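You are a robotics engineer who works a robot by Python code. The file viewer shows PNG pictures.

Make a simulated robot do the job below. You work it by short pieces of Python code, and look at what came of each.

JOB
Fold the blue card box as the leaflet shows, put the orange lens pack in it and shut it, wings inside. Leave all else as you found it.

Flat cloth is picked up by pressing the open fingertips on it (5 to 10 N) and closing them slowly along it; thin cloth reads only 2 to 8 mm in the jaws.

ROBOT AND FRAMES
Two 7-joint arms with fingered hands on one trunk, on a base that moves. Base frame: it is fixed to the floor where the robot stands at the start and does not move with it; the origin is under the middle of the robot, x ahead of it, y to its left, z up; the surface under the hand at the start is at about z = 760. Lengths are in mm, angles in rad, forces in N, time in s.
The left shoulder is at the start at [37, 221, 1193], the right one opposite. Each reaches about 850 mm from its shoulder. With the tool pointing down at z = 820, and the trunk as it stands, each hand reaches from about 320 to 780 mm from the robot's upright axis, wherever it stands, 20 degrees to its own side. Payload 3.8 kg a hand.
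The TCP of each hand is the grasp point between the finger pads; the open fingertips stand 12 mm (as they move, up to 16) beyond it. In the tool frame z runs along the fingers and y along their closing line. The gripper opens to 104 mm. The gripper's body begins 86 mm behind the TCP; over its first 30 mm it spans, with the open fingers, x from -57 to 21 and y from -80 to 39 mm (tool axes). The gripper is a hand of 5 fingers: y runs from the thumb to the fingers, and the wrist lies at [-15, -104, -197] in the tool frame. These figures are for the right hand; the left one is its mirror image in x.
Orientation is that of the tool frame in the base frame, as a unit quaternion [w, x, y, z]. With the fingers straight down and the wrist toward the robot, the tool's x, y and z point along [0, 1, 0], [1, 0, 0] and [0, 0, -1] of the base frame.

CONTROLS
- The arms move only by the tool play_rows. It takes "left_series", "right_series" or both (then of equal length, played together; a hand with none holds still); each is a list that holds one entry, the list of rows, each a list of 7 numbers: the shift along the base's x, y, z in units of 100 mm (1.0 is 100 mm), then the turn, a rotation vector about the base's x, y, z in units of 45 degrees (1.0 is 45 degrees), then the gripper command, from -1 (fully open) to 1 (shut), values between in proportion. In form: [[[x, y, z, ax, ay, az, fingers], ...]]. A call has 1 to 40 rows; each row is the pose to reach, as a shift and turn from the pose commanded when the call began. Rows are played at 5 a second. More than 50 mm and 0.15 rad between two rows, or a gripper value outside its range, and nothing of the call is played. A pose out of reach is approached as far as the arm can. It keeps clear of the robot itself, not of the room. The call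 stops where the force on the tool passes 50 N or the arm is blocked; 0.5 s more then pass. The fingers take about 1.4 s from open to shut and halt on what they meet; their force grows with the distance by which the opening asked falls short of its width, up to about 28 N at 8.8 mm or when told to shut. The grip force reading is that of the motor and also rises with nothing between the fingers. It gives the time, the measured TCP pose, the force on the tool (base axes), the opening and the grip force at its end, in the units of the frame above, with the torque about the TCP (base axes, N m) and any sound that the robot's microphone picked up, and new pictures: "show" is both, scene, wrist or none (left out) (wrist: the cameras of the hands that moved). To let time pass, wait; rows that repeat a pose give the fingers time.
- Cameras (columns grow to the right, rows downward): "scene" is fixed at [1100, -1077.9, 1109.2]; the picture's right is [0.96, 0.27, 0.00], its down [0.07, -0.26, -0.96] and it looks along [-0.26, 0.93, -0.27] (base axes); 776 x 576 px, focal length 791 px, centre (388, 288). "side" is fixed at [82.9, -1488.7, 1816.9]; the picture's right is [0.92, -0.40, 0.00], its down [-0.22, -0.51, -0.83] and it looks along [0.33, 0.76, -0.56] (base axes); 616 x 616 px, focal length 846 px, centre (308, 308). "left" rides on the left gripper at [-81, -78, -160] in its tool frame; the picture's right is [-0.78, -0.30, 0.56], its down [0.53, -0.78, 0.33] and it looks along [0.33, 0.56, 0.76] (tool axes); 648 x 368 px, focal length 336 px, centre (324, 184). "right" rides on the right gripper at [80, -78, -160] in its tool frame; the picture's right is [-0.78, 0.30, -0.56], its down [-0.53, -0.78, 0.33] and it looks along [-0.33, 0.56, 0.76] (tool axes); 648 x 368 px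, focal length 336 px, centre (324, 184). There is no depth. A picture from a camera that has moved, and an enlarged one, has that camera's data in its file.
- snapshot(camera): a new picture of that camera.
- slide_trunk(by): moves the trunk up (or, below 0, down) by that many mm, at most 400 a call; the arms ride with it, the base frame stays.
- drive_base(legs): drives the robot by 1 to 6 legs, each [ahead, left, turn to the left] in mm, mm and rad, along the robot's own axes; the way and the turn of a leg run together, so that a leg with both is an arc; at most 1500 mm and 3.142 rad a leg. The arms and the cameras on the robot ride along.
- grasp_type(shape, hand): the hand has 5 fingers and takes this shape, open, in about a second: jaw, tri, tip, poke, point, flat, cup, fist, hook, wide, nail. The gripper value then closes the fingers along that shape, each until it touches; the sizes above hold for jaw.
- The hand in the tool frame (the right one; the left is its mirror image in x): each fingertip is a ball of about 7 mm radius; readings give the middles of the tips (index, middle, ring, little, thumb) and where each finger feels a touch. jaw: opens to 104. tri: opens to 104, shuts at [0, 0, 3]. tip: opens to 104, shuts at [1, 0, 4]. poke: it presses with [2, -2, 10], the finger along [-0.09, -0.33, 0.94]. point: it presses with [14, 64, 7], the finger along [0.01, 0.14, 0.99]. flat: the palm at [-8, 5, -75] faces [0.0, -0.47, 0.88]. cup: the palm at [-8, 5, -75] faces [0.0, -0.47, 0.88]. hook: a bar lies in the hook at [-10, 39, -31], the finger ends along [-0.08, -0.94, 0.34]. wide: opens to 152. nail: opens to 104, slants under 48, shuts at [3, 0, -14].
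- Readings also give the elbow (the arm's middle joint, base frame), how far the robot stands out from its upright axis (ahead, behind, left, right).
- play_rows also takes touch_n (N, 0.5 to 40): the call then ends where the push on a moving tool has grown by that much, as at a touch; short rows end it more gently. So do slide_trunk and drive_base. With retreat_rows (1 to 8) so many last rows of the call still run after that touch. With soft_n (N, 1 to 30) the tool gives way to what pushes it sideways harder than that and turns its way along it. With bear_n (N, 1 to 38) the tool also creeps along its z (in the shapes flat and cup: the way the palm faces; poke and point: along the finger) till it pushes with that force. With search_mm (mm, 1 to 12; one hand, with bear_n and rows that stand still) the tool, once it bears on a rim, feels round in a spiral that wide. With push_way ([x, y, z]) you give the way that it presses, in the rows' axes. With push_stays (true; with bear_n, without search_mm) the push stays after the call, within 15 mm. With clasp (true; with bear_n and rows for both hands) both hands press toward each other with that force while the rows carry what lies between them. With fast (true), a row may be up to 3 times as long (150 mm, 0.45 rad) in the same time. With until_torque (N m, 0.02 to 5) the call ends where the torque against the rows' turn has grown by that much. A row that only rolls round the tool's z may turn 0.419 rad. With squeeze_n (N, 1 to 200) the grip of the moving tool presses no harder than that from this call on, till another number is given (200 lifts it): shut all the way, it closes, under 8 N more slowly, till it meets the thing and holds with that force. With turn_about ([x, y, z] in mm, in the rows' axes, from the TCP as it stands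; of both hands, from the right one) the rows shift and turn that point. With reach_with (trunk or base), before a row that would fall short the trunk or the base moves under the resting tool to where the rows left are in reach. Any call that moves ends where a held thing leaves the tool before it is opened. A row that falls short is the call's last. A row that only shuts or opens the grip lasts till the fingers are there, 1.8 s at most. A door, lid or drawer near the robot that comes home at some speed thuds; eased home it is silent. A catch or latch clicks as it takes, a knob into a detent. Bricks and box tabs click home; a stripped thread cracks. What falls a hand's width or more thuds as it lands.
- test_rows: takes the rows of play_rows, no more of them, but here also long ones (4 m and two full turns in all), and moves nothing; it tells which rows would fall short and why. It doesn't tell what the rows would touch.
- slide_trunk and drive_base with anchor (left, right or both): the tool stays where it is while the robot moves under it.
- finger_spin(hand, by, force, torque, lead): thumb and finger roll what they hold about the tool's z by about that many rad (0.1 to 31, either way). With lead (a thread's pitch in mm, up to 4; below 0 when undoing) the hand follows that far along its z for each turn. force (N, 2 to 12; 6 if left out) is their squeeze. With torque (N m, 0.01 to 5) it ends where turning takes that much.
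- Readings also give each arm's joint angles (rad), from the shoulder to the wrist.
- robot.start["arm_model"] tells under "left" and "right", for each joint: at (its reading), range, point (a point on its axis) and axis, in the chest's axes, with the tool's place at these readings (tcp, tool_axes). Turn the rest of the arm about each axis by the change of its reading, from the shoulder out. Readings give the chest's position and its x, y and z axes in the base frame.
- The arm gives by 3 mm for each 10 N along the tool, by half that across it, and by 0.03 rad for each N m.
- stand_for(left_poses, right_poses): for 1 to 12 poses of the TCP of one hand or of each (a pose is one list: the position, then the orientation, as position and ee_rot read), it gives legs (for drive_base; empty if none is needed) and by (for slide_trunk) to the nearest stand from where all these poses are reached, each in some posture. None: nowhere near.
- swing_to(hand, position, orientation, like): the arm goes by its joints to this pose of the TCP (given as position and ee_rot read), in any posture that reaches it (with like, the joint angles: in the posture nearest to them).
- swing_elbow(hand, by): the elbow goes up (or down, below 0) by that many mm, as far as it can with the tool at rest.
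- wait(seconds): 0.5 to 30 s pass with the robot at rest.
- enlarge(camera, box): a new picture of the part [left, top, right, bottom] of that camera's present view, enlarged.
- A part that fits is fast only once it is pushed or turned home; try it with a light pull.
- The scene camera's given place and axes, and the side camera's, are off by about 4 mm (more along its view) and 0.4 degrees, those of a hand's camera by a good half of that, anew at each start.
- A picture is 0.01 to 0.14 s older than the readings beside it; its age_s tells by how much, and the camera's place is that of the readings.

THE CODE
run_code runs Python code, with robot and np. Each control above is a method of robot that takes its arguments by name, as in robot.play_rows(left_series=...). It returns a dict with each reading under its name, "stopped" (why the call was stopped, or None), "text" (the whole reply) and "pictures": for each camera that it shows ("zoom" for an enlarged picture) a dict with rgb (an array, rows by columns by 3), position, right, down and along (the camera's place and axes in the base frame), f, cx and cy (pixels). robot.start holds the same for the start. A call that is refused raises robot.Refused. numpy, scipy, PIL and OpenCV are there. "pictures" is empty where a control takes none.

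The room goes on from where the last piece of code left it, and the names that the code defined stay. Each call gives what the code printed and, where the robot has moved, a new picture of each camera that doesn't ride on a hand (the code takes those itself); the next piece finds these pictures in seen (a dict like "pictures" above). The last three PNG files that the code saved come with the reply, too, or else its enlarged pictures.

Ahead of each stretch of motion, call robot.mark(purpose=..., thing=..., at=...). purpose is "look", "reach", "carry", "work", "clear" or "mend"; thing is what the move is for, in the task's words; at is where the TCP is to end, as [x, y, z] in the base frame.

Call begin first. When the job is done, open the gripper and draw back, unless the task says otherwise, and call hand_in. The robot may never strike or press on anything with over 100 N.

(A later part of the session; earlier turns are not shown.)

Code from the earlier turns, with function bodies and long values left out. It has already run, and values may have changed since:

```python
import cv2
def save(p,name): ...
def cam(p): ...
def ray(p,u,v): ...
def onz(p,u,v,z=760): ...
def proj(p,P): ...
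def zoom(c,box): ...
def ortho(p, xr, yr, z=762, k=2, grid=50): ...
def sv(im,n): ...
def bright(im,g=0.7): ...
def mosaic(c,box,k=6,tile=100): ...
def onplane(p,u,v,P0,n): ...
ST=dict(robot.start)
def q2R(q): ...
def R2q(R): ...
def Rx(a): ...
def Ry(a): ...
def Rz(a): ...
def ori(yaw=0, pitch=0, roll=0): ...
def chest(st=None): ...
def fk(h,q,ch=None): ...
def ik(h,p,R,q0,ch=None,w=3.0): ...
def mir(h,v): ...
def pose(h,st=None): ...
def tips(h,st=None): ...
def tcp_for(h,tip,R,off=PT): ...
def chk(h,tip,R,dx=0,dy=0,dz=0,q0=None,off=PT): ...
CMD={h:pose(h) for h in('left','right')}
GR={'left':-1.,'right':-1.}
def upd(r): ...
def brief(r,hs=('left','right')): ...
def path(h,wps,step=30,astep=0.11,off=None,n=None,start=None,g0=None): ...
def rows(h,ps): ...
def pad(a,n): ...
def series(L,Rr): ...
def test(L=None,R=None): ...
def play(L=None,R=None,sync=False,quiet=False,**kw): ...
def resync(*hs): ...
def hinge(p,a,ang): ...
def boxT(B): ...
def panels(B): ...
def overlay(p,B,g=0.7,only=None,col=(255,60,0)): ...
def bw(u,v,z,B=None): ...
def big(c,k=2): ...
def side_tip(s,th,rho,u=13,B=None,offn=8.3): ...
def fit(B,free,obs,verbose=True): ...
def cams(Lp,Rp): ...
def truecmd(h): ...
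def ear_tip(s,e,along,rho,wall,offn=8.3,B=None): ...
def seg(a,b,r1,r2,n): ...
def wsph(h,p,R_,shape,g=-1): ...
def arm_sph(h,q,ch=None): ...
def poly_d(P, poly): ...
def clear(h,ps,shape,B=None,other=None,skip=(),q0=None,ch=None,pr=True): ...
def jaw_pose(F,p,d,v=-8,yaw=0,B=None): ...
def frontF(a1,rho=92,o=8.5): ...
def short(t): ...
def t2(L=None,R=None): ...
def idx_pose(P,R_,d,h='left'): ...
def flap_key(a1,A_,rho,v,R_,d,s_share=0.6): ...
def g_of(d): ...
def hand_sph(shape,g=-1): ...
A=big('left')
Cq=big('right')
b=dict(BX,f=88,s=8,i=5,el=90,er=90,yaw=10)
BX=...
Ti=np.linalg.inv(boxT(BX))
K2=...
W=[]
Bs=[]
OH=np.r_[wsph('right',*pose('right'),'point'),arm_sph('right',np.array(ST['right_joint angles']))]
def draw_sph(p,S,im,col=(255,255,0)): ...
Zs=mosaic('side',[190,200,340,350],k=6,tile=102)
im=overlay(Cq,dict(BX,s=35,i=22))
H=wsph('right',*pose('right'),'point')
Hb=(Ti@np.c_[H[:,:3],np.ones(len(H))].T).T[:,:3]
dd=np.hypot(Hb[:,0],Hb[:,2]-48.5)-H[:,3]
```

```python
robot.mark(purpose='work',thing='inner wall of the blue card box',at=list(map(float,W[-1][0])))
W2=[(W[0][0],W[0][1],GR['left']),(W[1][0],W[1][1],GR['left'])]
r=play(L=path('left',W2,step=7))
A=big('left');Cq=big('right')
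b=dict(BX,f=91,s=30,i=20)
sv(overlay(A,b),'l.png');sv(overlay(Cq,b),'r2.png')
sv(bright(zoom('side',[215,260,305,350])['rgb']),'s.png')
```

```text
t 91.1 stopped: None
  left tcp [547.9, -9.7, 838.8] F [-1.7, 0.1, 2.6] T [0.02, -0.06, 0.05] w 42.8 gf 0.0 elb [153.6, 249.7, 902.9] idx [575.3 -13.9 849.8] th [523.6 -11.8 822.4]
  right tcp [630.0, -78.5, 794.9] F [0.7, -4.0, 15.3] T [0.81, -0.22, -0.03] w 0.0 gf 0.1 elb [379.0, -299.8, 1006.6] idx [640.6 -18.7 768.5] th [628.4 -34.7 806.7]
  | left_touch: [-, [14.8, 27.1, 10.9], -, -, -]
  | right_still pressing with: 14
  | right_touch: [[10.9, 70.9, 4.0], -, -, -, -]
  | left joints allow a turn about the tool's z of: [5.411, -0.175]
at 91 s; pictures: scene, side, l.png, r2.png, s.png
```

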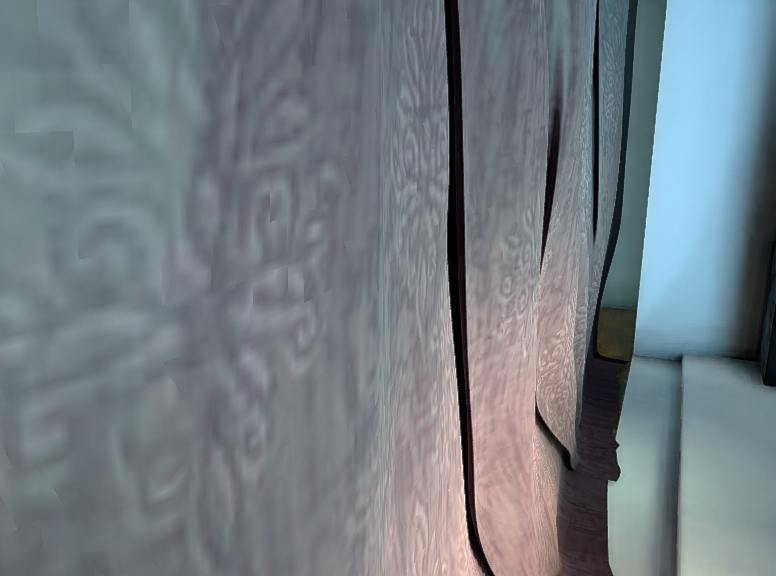

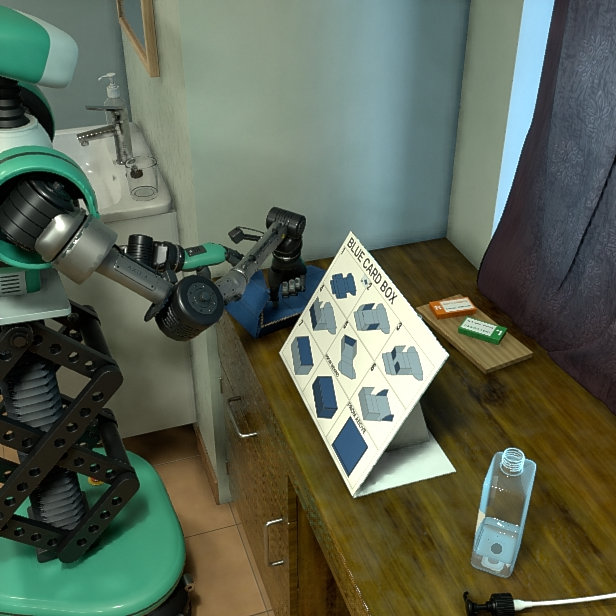

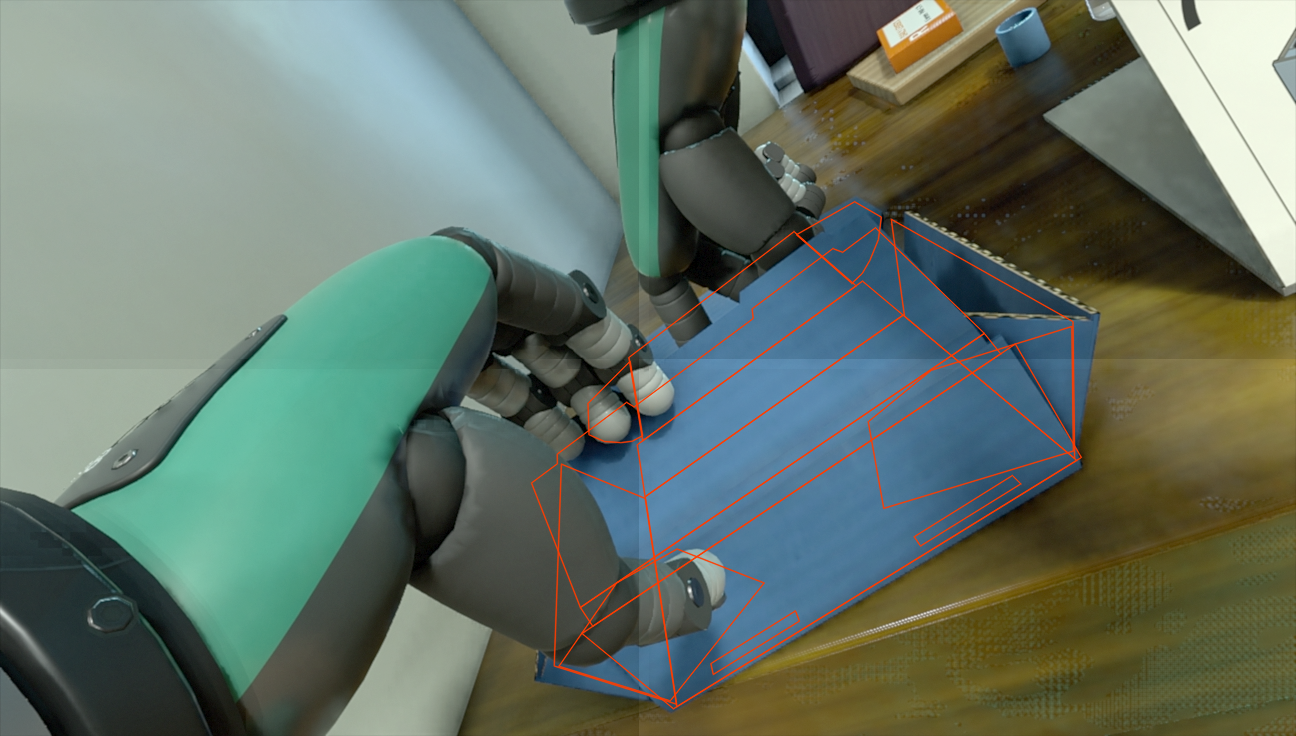

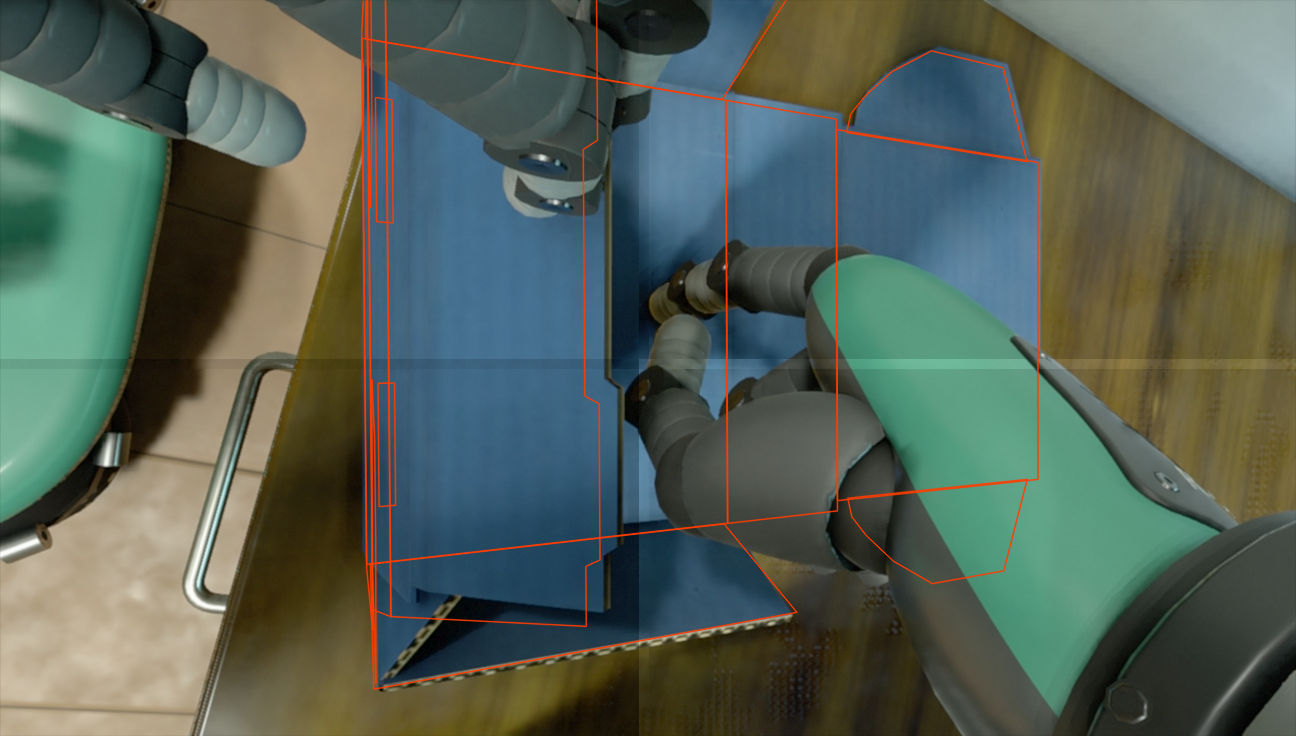

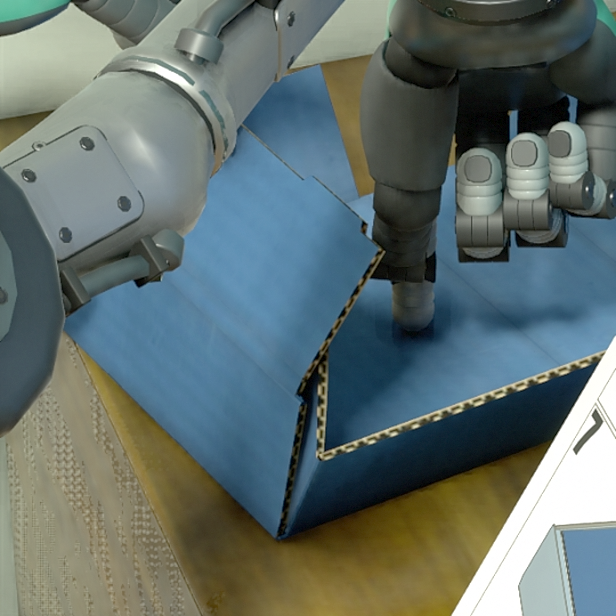

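```python
BX=fit(dict(BX,f=103,s=16,i=12,er=120),['x','y','yaw','sr','f','s','er'],[(Cq,'sr',3,381,686),(Cq,'sr',2,795,615),(Cq,'l',1,1041,155),(Cq,'wl',5,1006,63),(Cq,'wl',4,937,47),(Cq,'b',1,840,115),(Cq,'i',10,607,611),(Cq,'i',7,621,389),(Cq,'f',2,415,602),(A,'sr',3,1096,316),(A,'sr',2,906,213),(A,'f',2,1006,340),(A,'f',3,1080,462),(A,'f',0,672,708)])
yb=BX['yaw']
def ip(u,v,z,R_,d): return idx_pose(bw(u,v,z),R_,d)
robot.mark(purpose='work',thing='inner wall of the blue card box',at=list(map(float,W[-1][0])))
W3=[ip(29,14,77,ori(3,27,0),50),ip(33,13,68,ori(5,25,0),50),ip(35.5,13,59,ori(6,22,1),50)]
W3=[(p,R_,GR['left']) for p,R_,g in W3]
r=play(L=path('left',W3,step=6))
A=big('left');Cq=big('right')
b=dict(BX,f=91,s=55,i=35,er=100,sr=80)
sv(overlay(A,b),'l.png');sv(overlay(Cq,b),'r2.png')
sv(bright(zoom('side',[215,260,305,350])['rgb']),'s.png')
```

```text
{'x': 553.2, 'y': -32.2, 'yaw': 9.8, 'sr': 59.7, 'f': 98.3, 's': 24.2, 'er': 120.0} res [-0.6, 3.4, -0.5, 2.3, -0.7, 1.3, -0.4, 0.2, -1.5, -0.3, -0.5, -0.5, 0.6, 1.2, 0.4, 0.7, -1.9, 2.6, -2.0, 0.6, -1.6, 1.8, -3.6, -0.2, -2.6, -0.9, -1.6, -0.0]
  ! left off by [-0.5  0.3  4.2]
t 92.7 stopped: None
  left tcp [560.3, -9.5, 819.6] F [-1.9, 0.1, 8.8] T [0.08, -0.23, 0.02] w 42.8 gf 0.0 elb [200.6, 246.8, 905.4] idx [589.  -12.1 827.4] th [534.5 -12.8 805.9]
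  right tcp [631.5, -77.0, 796.0] F [5.2, -1.2, 13.3] T [0.75, -0.1, -0.12] w 0.0 gf 0.1 elb [379.2, -296.7, 1003.8] idx [640.7 -19.1 771.5] th [631.3 -33.3 808.9]
  | left_touch: [-, [9.3, 29.7, 12.4], -, -, -]
  | right_still pressing with: 14
  | right_touch: [[10.9, 69.0, 5.3], -, -, -, [22.0, 1.8, -29.5]]
  | left joints allow a turn about the tool's z of: [3.316, -0.524]
at 93 s; pictures: scene, side, l.png, r2.png, s.png
```

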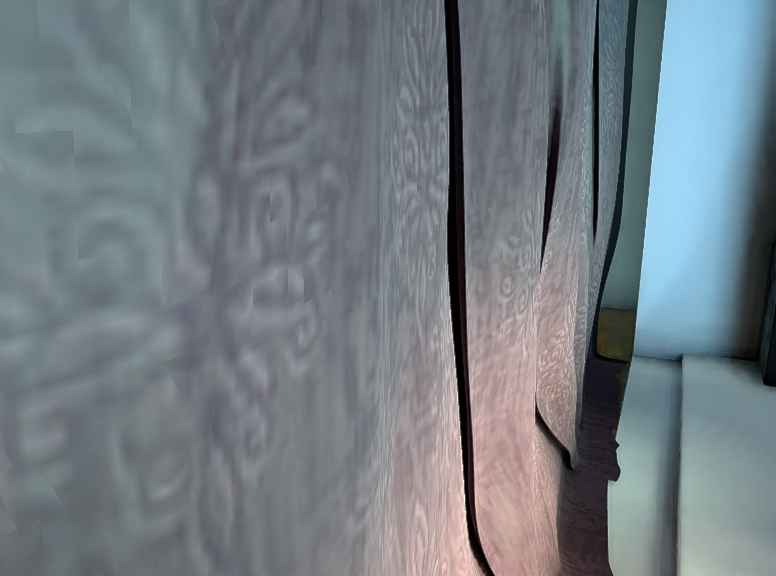

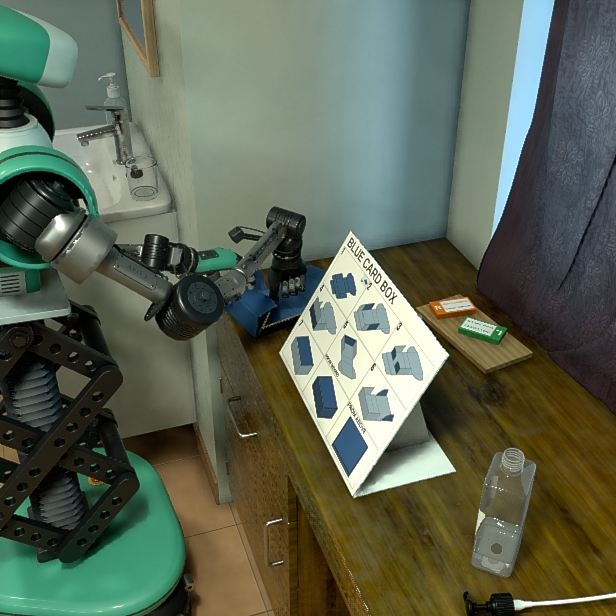

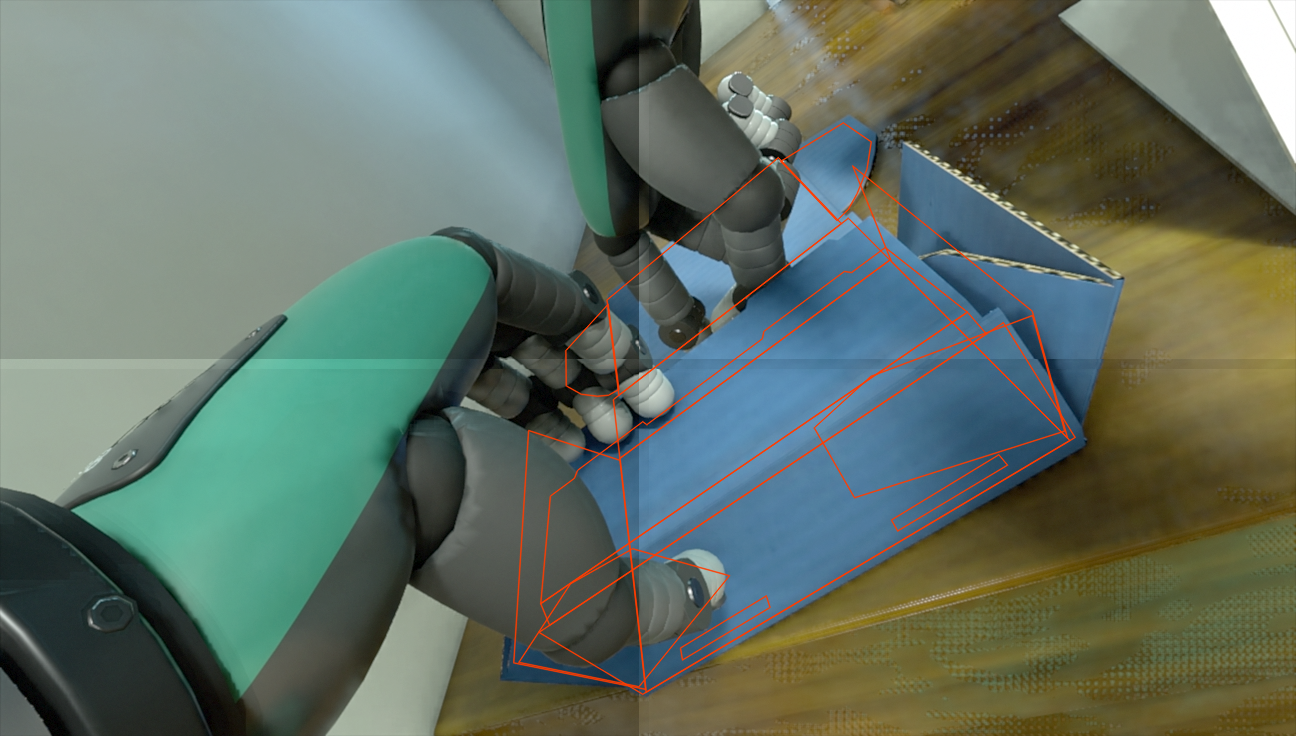

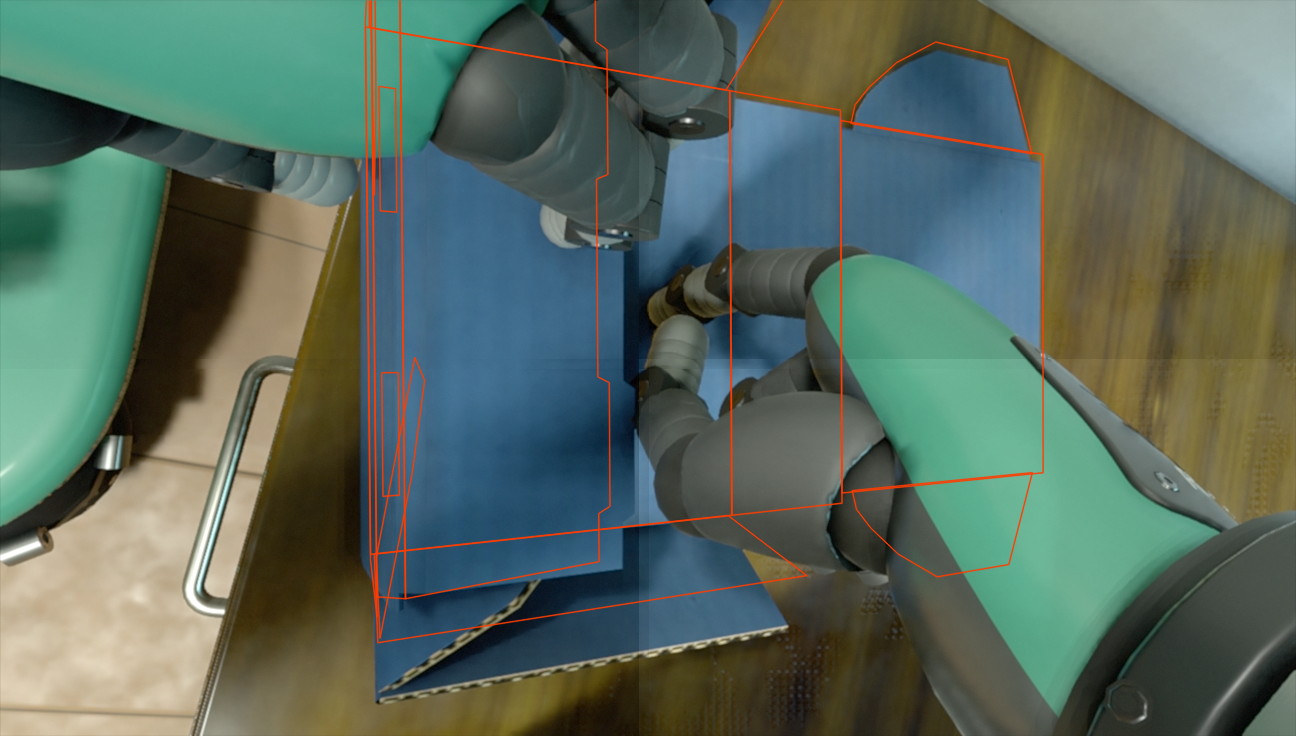

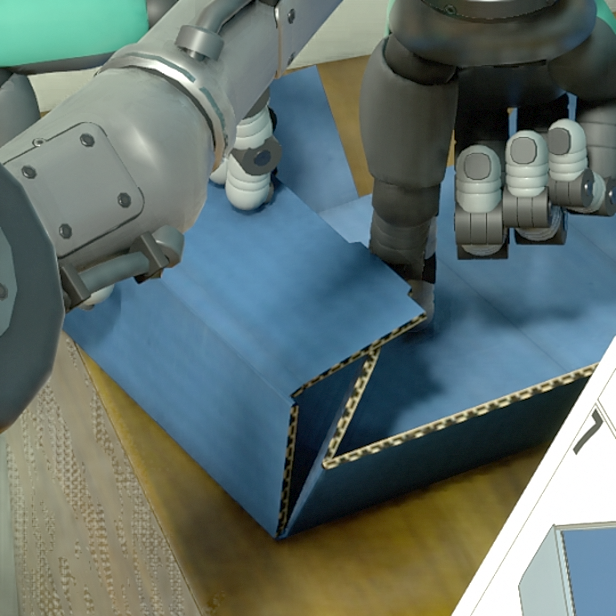

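```python
BX=fit(dict(BX,f=97,s=60,i=8,er=135,sr=58,sl=58),['x','y','yaw','sr','f','s','er','sl'],[(Cq,'sr',3,380,699),(Cq,'sr',2,786,629),(Cq,'l',1,1041,163),(Cq,'wl',5,1008,66),(Cq,'wl',4,938,50),(Cq,'b',1,843,120),(Cq,'i',10,622,569),(Cq,'er',2,492,622),(A,'sr',3,1121,279),(A,'sr',2,904,144),(A,'f',2,1000,310),(A,'f',3,1083,442),(A,'f',0,642,695),(A,'er',2,955,252),(A,'i',10,868,221),(A,'sl',3,502,680)])
robot.mark(purpose='mend',thing='inner wall of the blue card box',at=list(map(float,CMD['left'][0]+[-9,-1.5,1])))
p,R_=CMD['left']; eu=boxT(BX)[:3,0]
r=play(L=[(p-eu*a+[0,0,b_],R_,GR['left']) for a,b_ in[(3,0.7),(6,1.2),(9,1.5)]])
A=big('left');Cq=big('right')
b=dict(BX,f=88,s=72)
sv(overlay(A,b),'l.png');sv(overlay(Cq,b),'r2.png')
sv(bright(zoom('side',[215,260,305,350])['rgb']),'s.png')
```

```text
{'x': 552.9, 'y': -32.7, 'yaw': 9.2, 'sr': 55.3, 'f': 96.9, 's': 63.4, 'er': 135.3, 'sl': 54.1} res [-2.3, 2.9, 0.4, 1.8, 0.8, -0.5, 0.3, 0.3, -0.5, -0.5, -0.8, -1.6, 0.5, 0.9, 2.8, -1.8, 0.5, 1.3, 2.0, 0.6, -0.7, 1.0, -1.0, -0.8, 0.4, -1.0, -2.0, 1.2, 0.6, 0.1, 1.1, 0.2]
t 94.6 stopped: None
  left tcp [553.0, -10.0, 818.3] F [1.1, 0.3, 4.8] T [0.04, -0.14, -0.03] w 43.1 gf 0.1 elb [192.2, 248.3, 904.1] idx [581.6 -13.2 824.5] th [527.1 -13.4 804.8]
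  right tcp [631.0, -77.9, 795.3] F [-0.3, -1.8, 14.8] T [0.77, -0.2, -0.06] w 95.9 gf 0.1 elb [376.8, -299.0, 1006.3] idx [642.1 -19.2 769.9] th [629.  -36.4 806.4]
  | left_touch: [-, [8.5, 28.3, 12.2], -, -, -]
  | right_still pressing with: 14
  | right_touch: [[9.4, 69.4, 4.9], -, -, -, [23.9, 0.5, -27.4]]
  | left joints allow a turn about the tool's z of: [3.665, -0.524]
at 95 s; pictures: scene, side, l.png, r2.png, s.png
```

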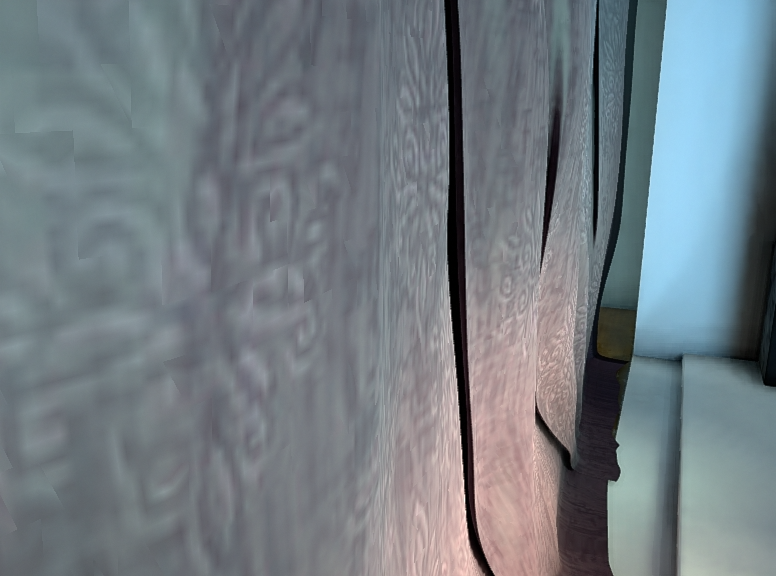

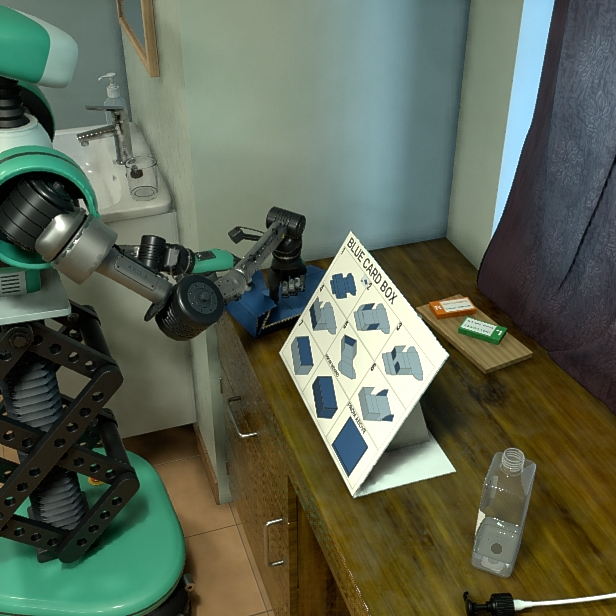

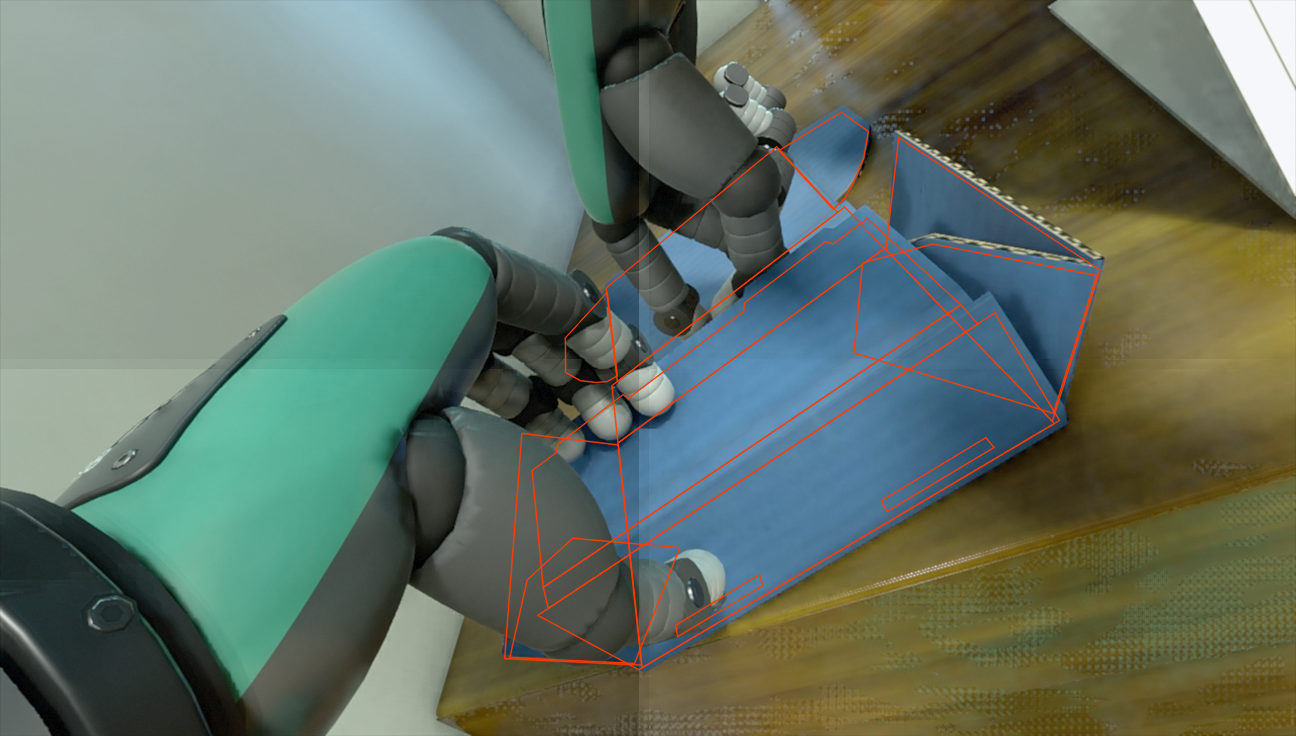

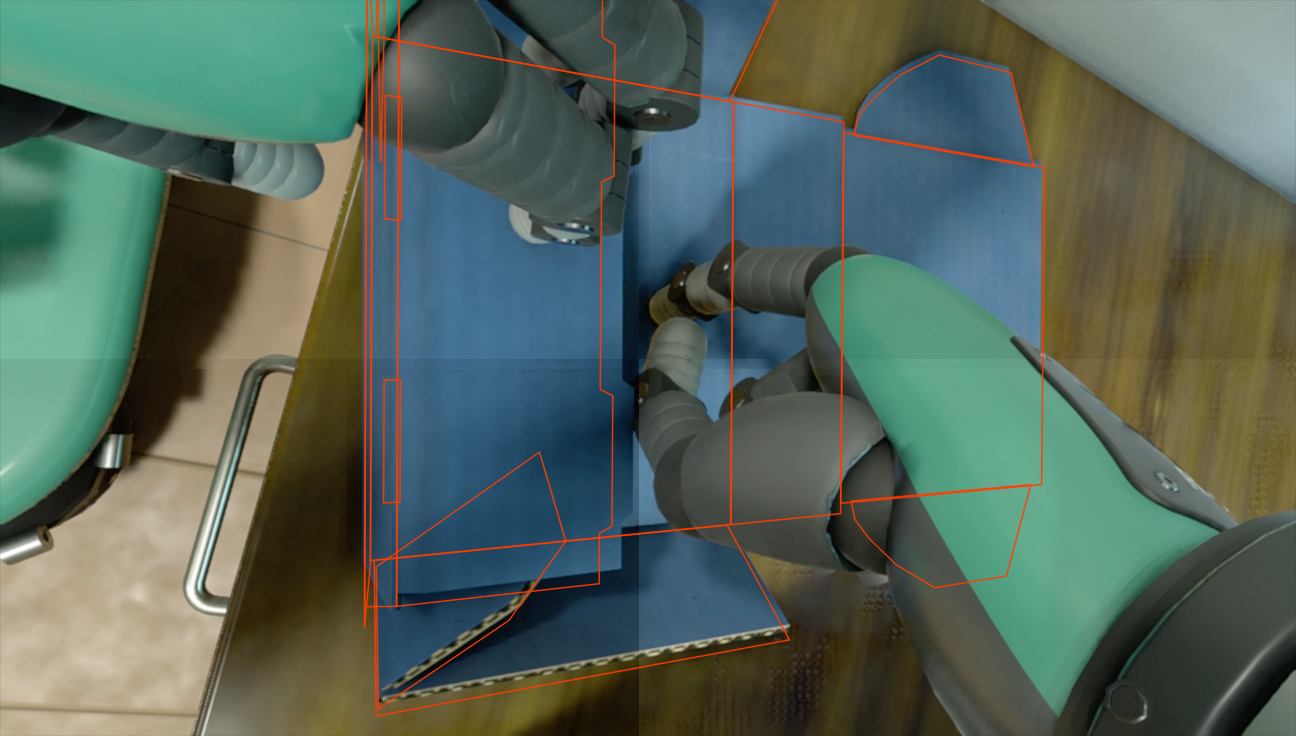

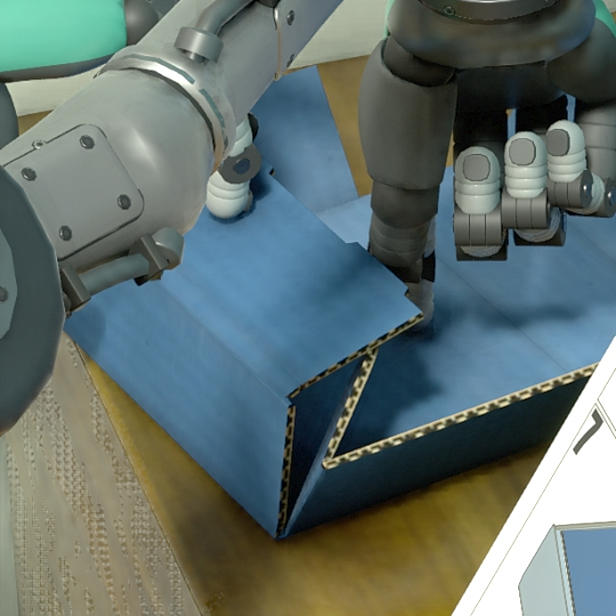

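```python
robot.mark(purpose='mend',thing='inner wall of the blue card box',at=[518,-10,842])
resync('left'); print(truecmd('left'))
CMD['left']=(CMD['left'][0],ori(6,22,1))
def mp(u,v,z,R_):  # middle fingertip at (u,v,z), opening as now
    return (bw(u,v,z)-R_@np.array([11,29,4.5]),R_,GR['left'])
print(ST['left_fingertips'])
W4=[mp(22,32,72,ori(5,23,1)),mp(10,33,82,ori(3,25,0)),mp(-2,34,87,ori(0,26,0)),mp(-12,34,88,ori(-3,26,0))]
Lp=path('left',W4,step=8); t2(L=Lp)
r=play(L=Lp)
r=upd(robot.wait(seconds=3)); brief(r)
A=big('left');Cq=big('right')
b=dict(BX,f=70,s=35,i=3,er=80,el=80,sr=66,sl=66)
sv(overlay(A,b),'l.png');sv(overlay(Cq,b),'r2.png')
sv(bright(zoom('side',[215,260,305,350])['rgb']),'s.png')
```

```text
[-1.9 -0.8 -1. ]
[[-6.0, 28.4, 4.9], [11.0, 29.9, 3.7], [27.3, 29.3, -0.3], [43.1, 31.5, -11.4], [-1.0, -29.3, 2.4]]
every row is in reach
t 96.6 stopped: None
  left tcp [507.2, -10.0, 841.8] F [-0.5, 0.9, 1.4] T [0.0, -0.03, 0.04] w 42.6 gf 0.0 elb [170.1, 293.5, 909.8] idx [534.2 -17.9 851.6] th [482.   -9.6 826.7]
  right tcp [631.1, -77.8, 795.5] F [0.5, -2.1, 15.4] T [0.82, -0.28, -0.07] w 0.0 gf 0.1 elb [378.0, -301.1, 1004.5] idx [640.3 -19.2 770.3] th [630.6 -34.9 807.5]
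  | left_touch: [-, [14.7, 34.6, 8.4], -, -, -]
  | right_still pressing with: 14
  | right_touch: [[10.2, 69.7, 4.8], -, -, -, -]
  | left joints allow a turn about the tool's z of: [5.411, -0.524]
t 99.6 stopped: None
  left tcp [507.5, -10.0, 841.5] F [-0.4, 0.4, -0.5] T [-0.01, 0.01, 0.06] w 43.7 gf 0.2 elb [169.8, 291.1, 908.5] idx [534.6 -17.7 851.2] th [482.3  -9.8 826.4]
  right tcp [631.3, -77.6, 795.3] F [1.9, -0.9, 14.2] T [0.83, -0.28, -0.08] w 0.0 gf 0.1 elb [378.0, -301.1, 1004.5] idx [640.8 -19.6 770.3] th [630.8 -34.6 807.2]
  | left_mean force: [-0.63, -0.12, 0.28]
  | right_mean force: [1.49, -1.75, 14.36]
  | right_still pressing with: 14
  | right_touch: [[9.1, 69.3, 5.0], -, -, -, -]
at 100 s; pictures: scene, side, l.png, r2.png, s.png
```

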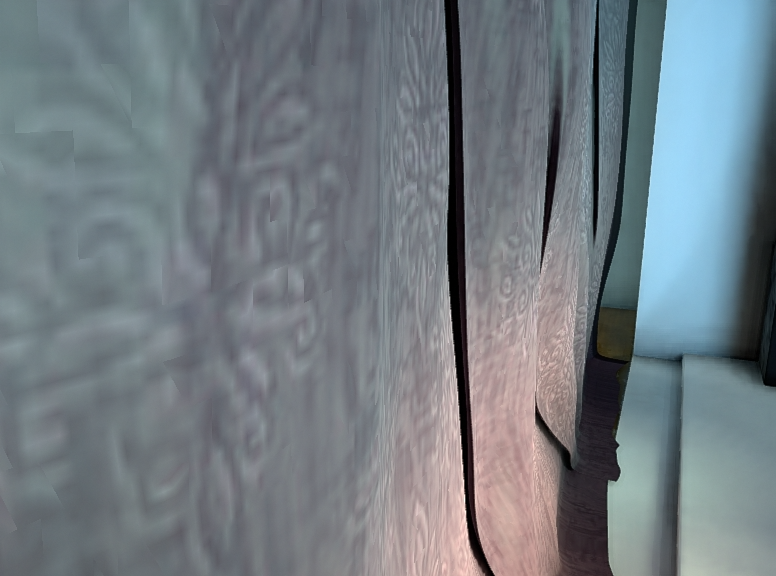

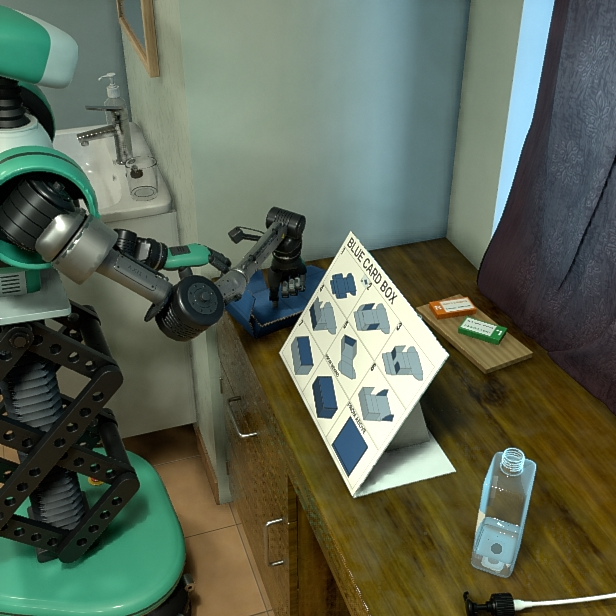

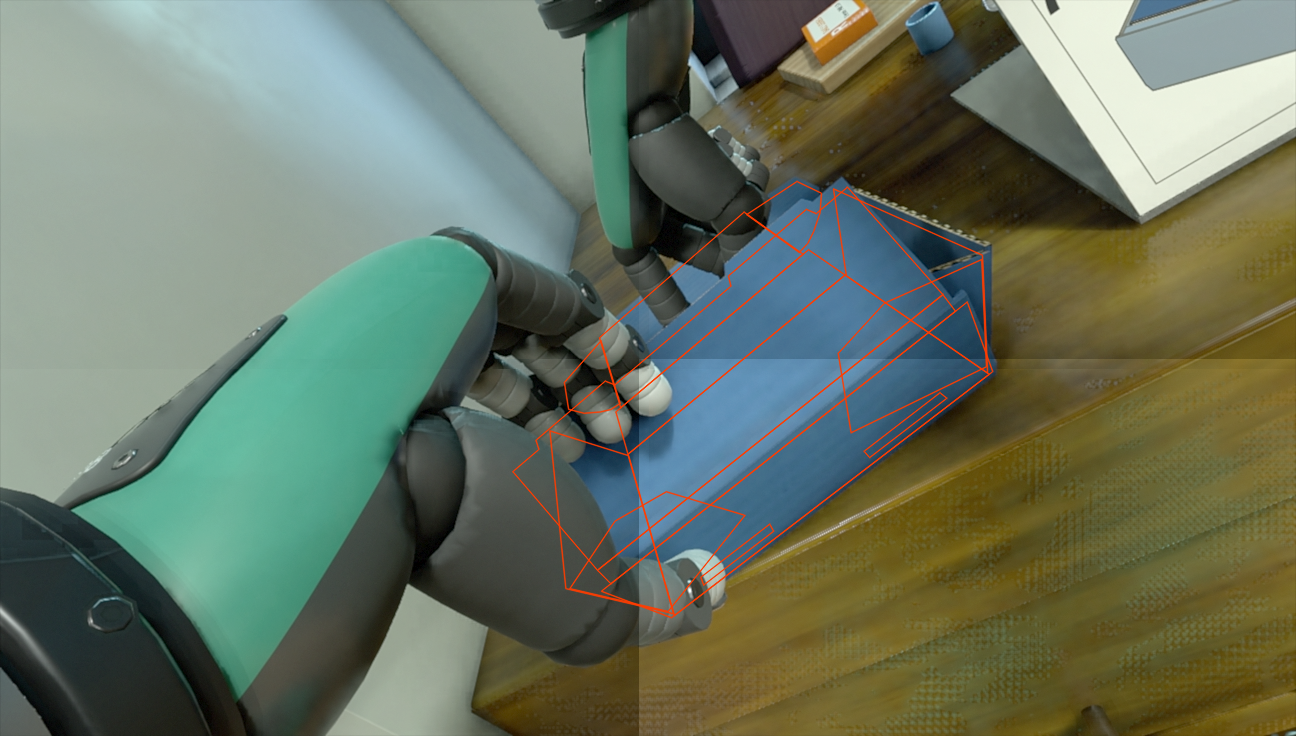

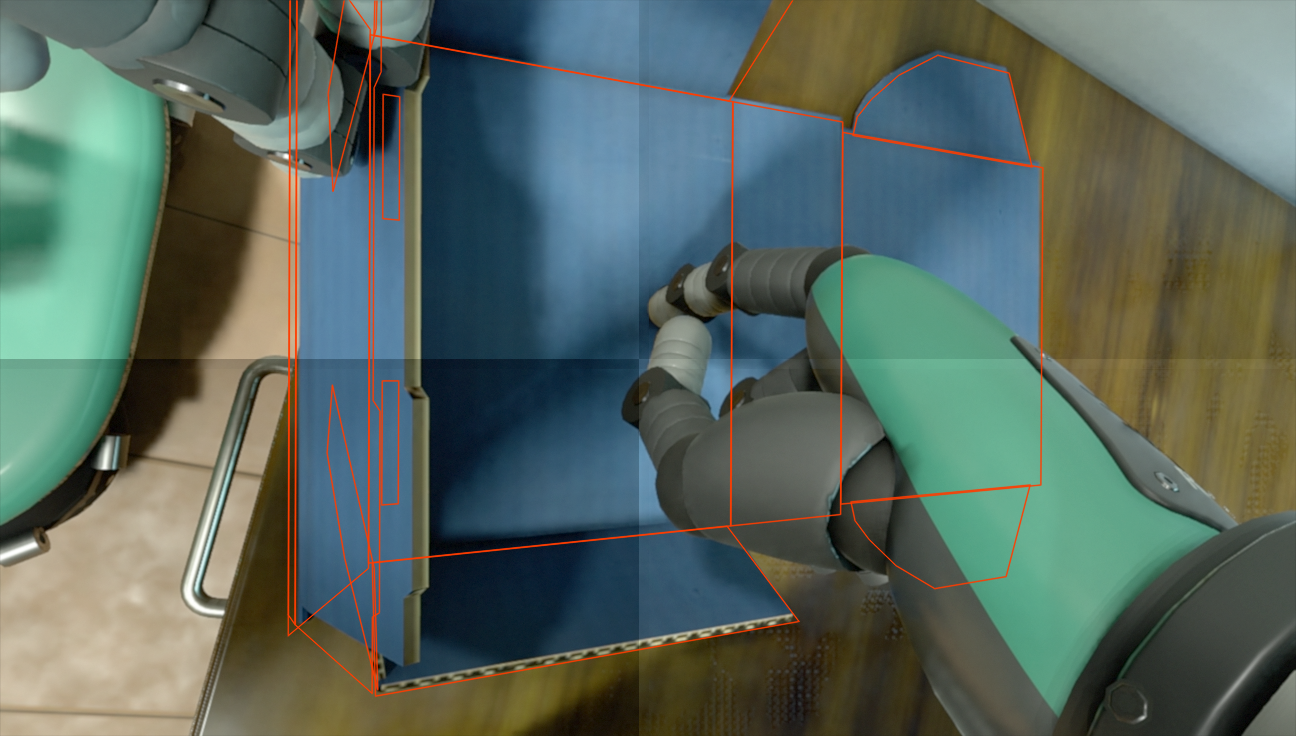

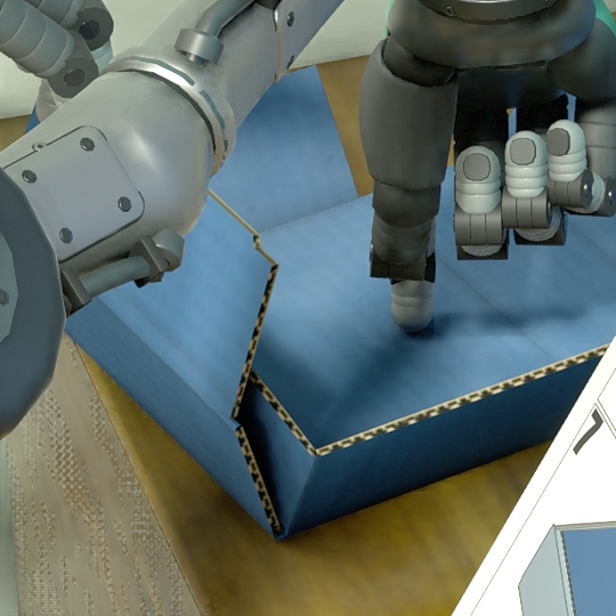

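```python
BX=fit(dict(BX,f=72,s=38,i=3,er=80,sr=66),['x','y','yaw','sr','f','s','er'],[(Cq,'sr',3,381,689),(Cq,'sr',2,793,617),(Cq,'l',1,1041,163),(Cq,'wl',5,1008,68),(Cq,'wl',4,938,52),(Cq,'b',1,843,118),(Cq,'i',10,411,663),(Cq,'i',7,421,398),(Cq,'f',2,300,618),(A,'sr',3,990,246),(A,'f',2,965,291),(A,'f',3,995,372),(A,'i',10,842,178),(A,'er',2,905,280)][:-1])
BX.update(sl=66,el=80)
robot.mark(purpose='work',thing='inner wall of the blue card box',at=[565,-10,785])
W5=[mp(-3,33,85,ori(0,26,0)),mp(7,32.5,80,ori(2,25,0)),mp(15,32,73,ori(4,24,0))]
r=play(L=path('left',W5,step=6))
A=big('left');Cq=big('right')
b=dict(BX,f=73,s=72,i=5,er=85,el=85,sr=72,sl=72)
sv(overlay(A,b),'l.png');sv(overlay(Cq,b),'r2.png')
sv(bright(zoom('side',[215,260,305,350])['rgb']),'s.png')
```

```text
{'x': 552.7, 'y': -32.1, 'yaw': 9.4, 'sr': 63.6, 'f': 72.8, 's': 36.5, 'er': 80.0} res [-1.0, 2.2, 1.4, 1.5, 0.4, 0.1, -0.1, 0.2, -0.6, -0.5, -0.6, -0.0, 0.3, 2.8, 0.0, 1.1, 0.1, 3.0, -1.6, 2.7, -1.7, 2.4, -1.7, -0.0, -1.4, 2.4]
t 101.2 stopped: None
  left tcp [534.1, -11.8, 827.4] F [-0.9, -0.4, 3.2] T [0.05, -0.09, -0.02] w 43.8 gf 0.0 elb [181.3, 262.2, 900.1] idx [562.2 -16.4 836.3] th [508.5 -14.5 813.1]
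  right tcp [631.1, -77.9, 795.2] F [1.2, -1.5, 14.0] T [0.79, -0.29, -0.1] w 0.0 gf 0.0 elb [378.0, -301.1, 1004.5] idx [641.  -19.4 769.9] th [630.6 -35.  807.2]
  | left_touch: [-, [16.2, 27.1, 9.7], -, -, -]
  | right_still pressing with: 14
  | right_touch: [[10.2, 68.7, 5.1], -, -, -, -]
  | left joints allow a turn about the tool's z of: [5.236, -0.524]
at 101 s; pictures: scene, side, l.png, r2.png, s.png
```

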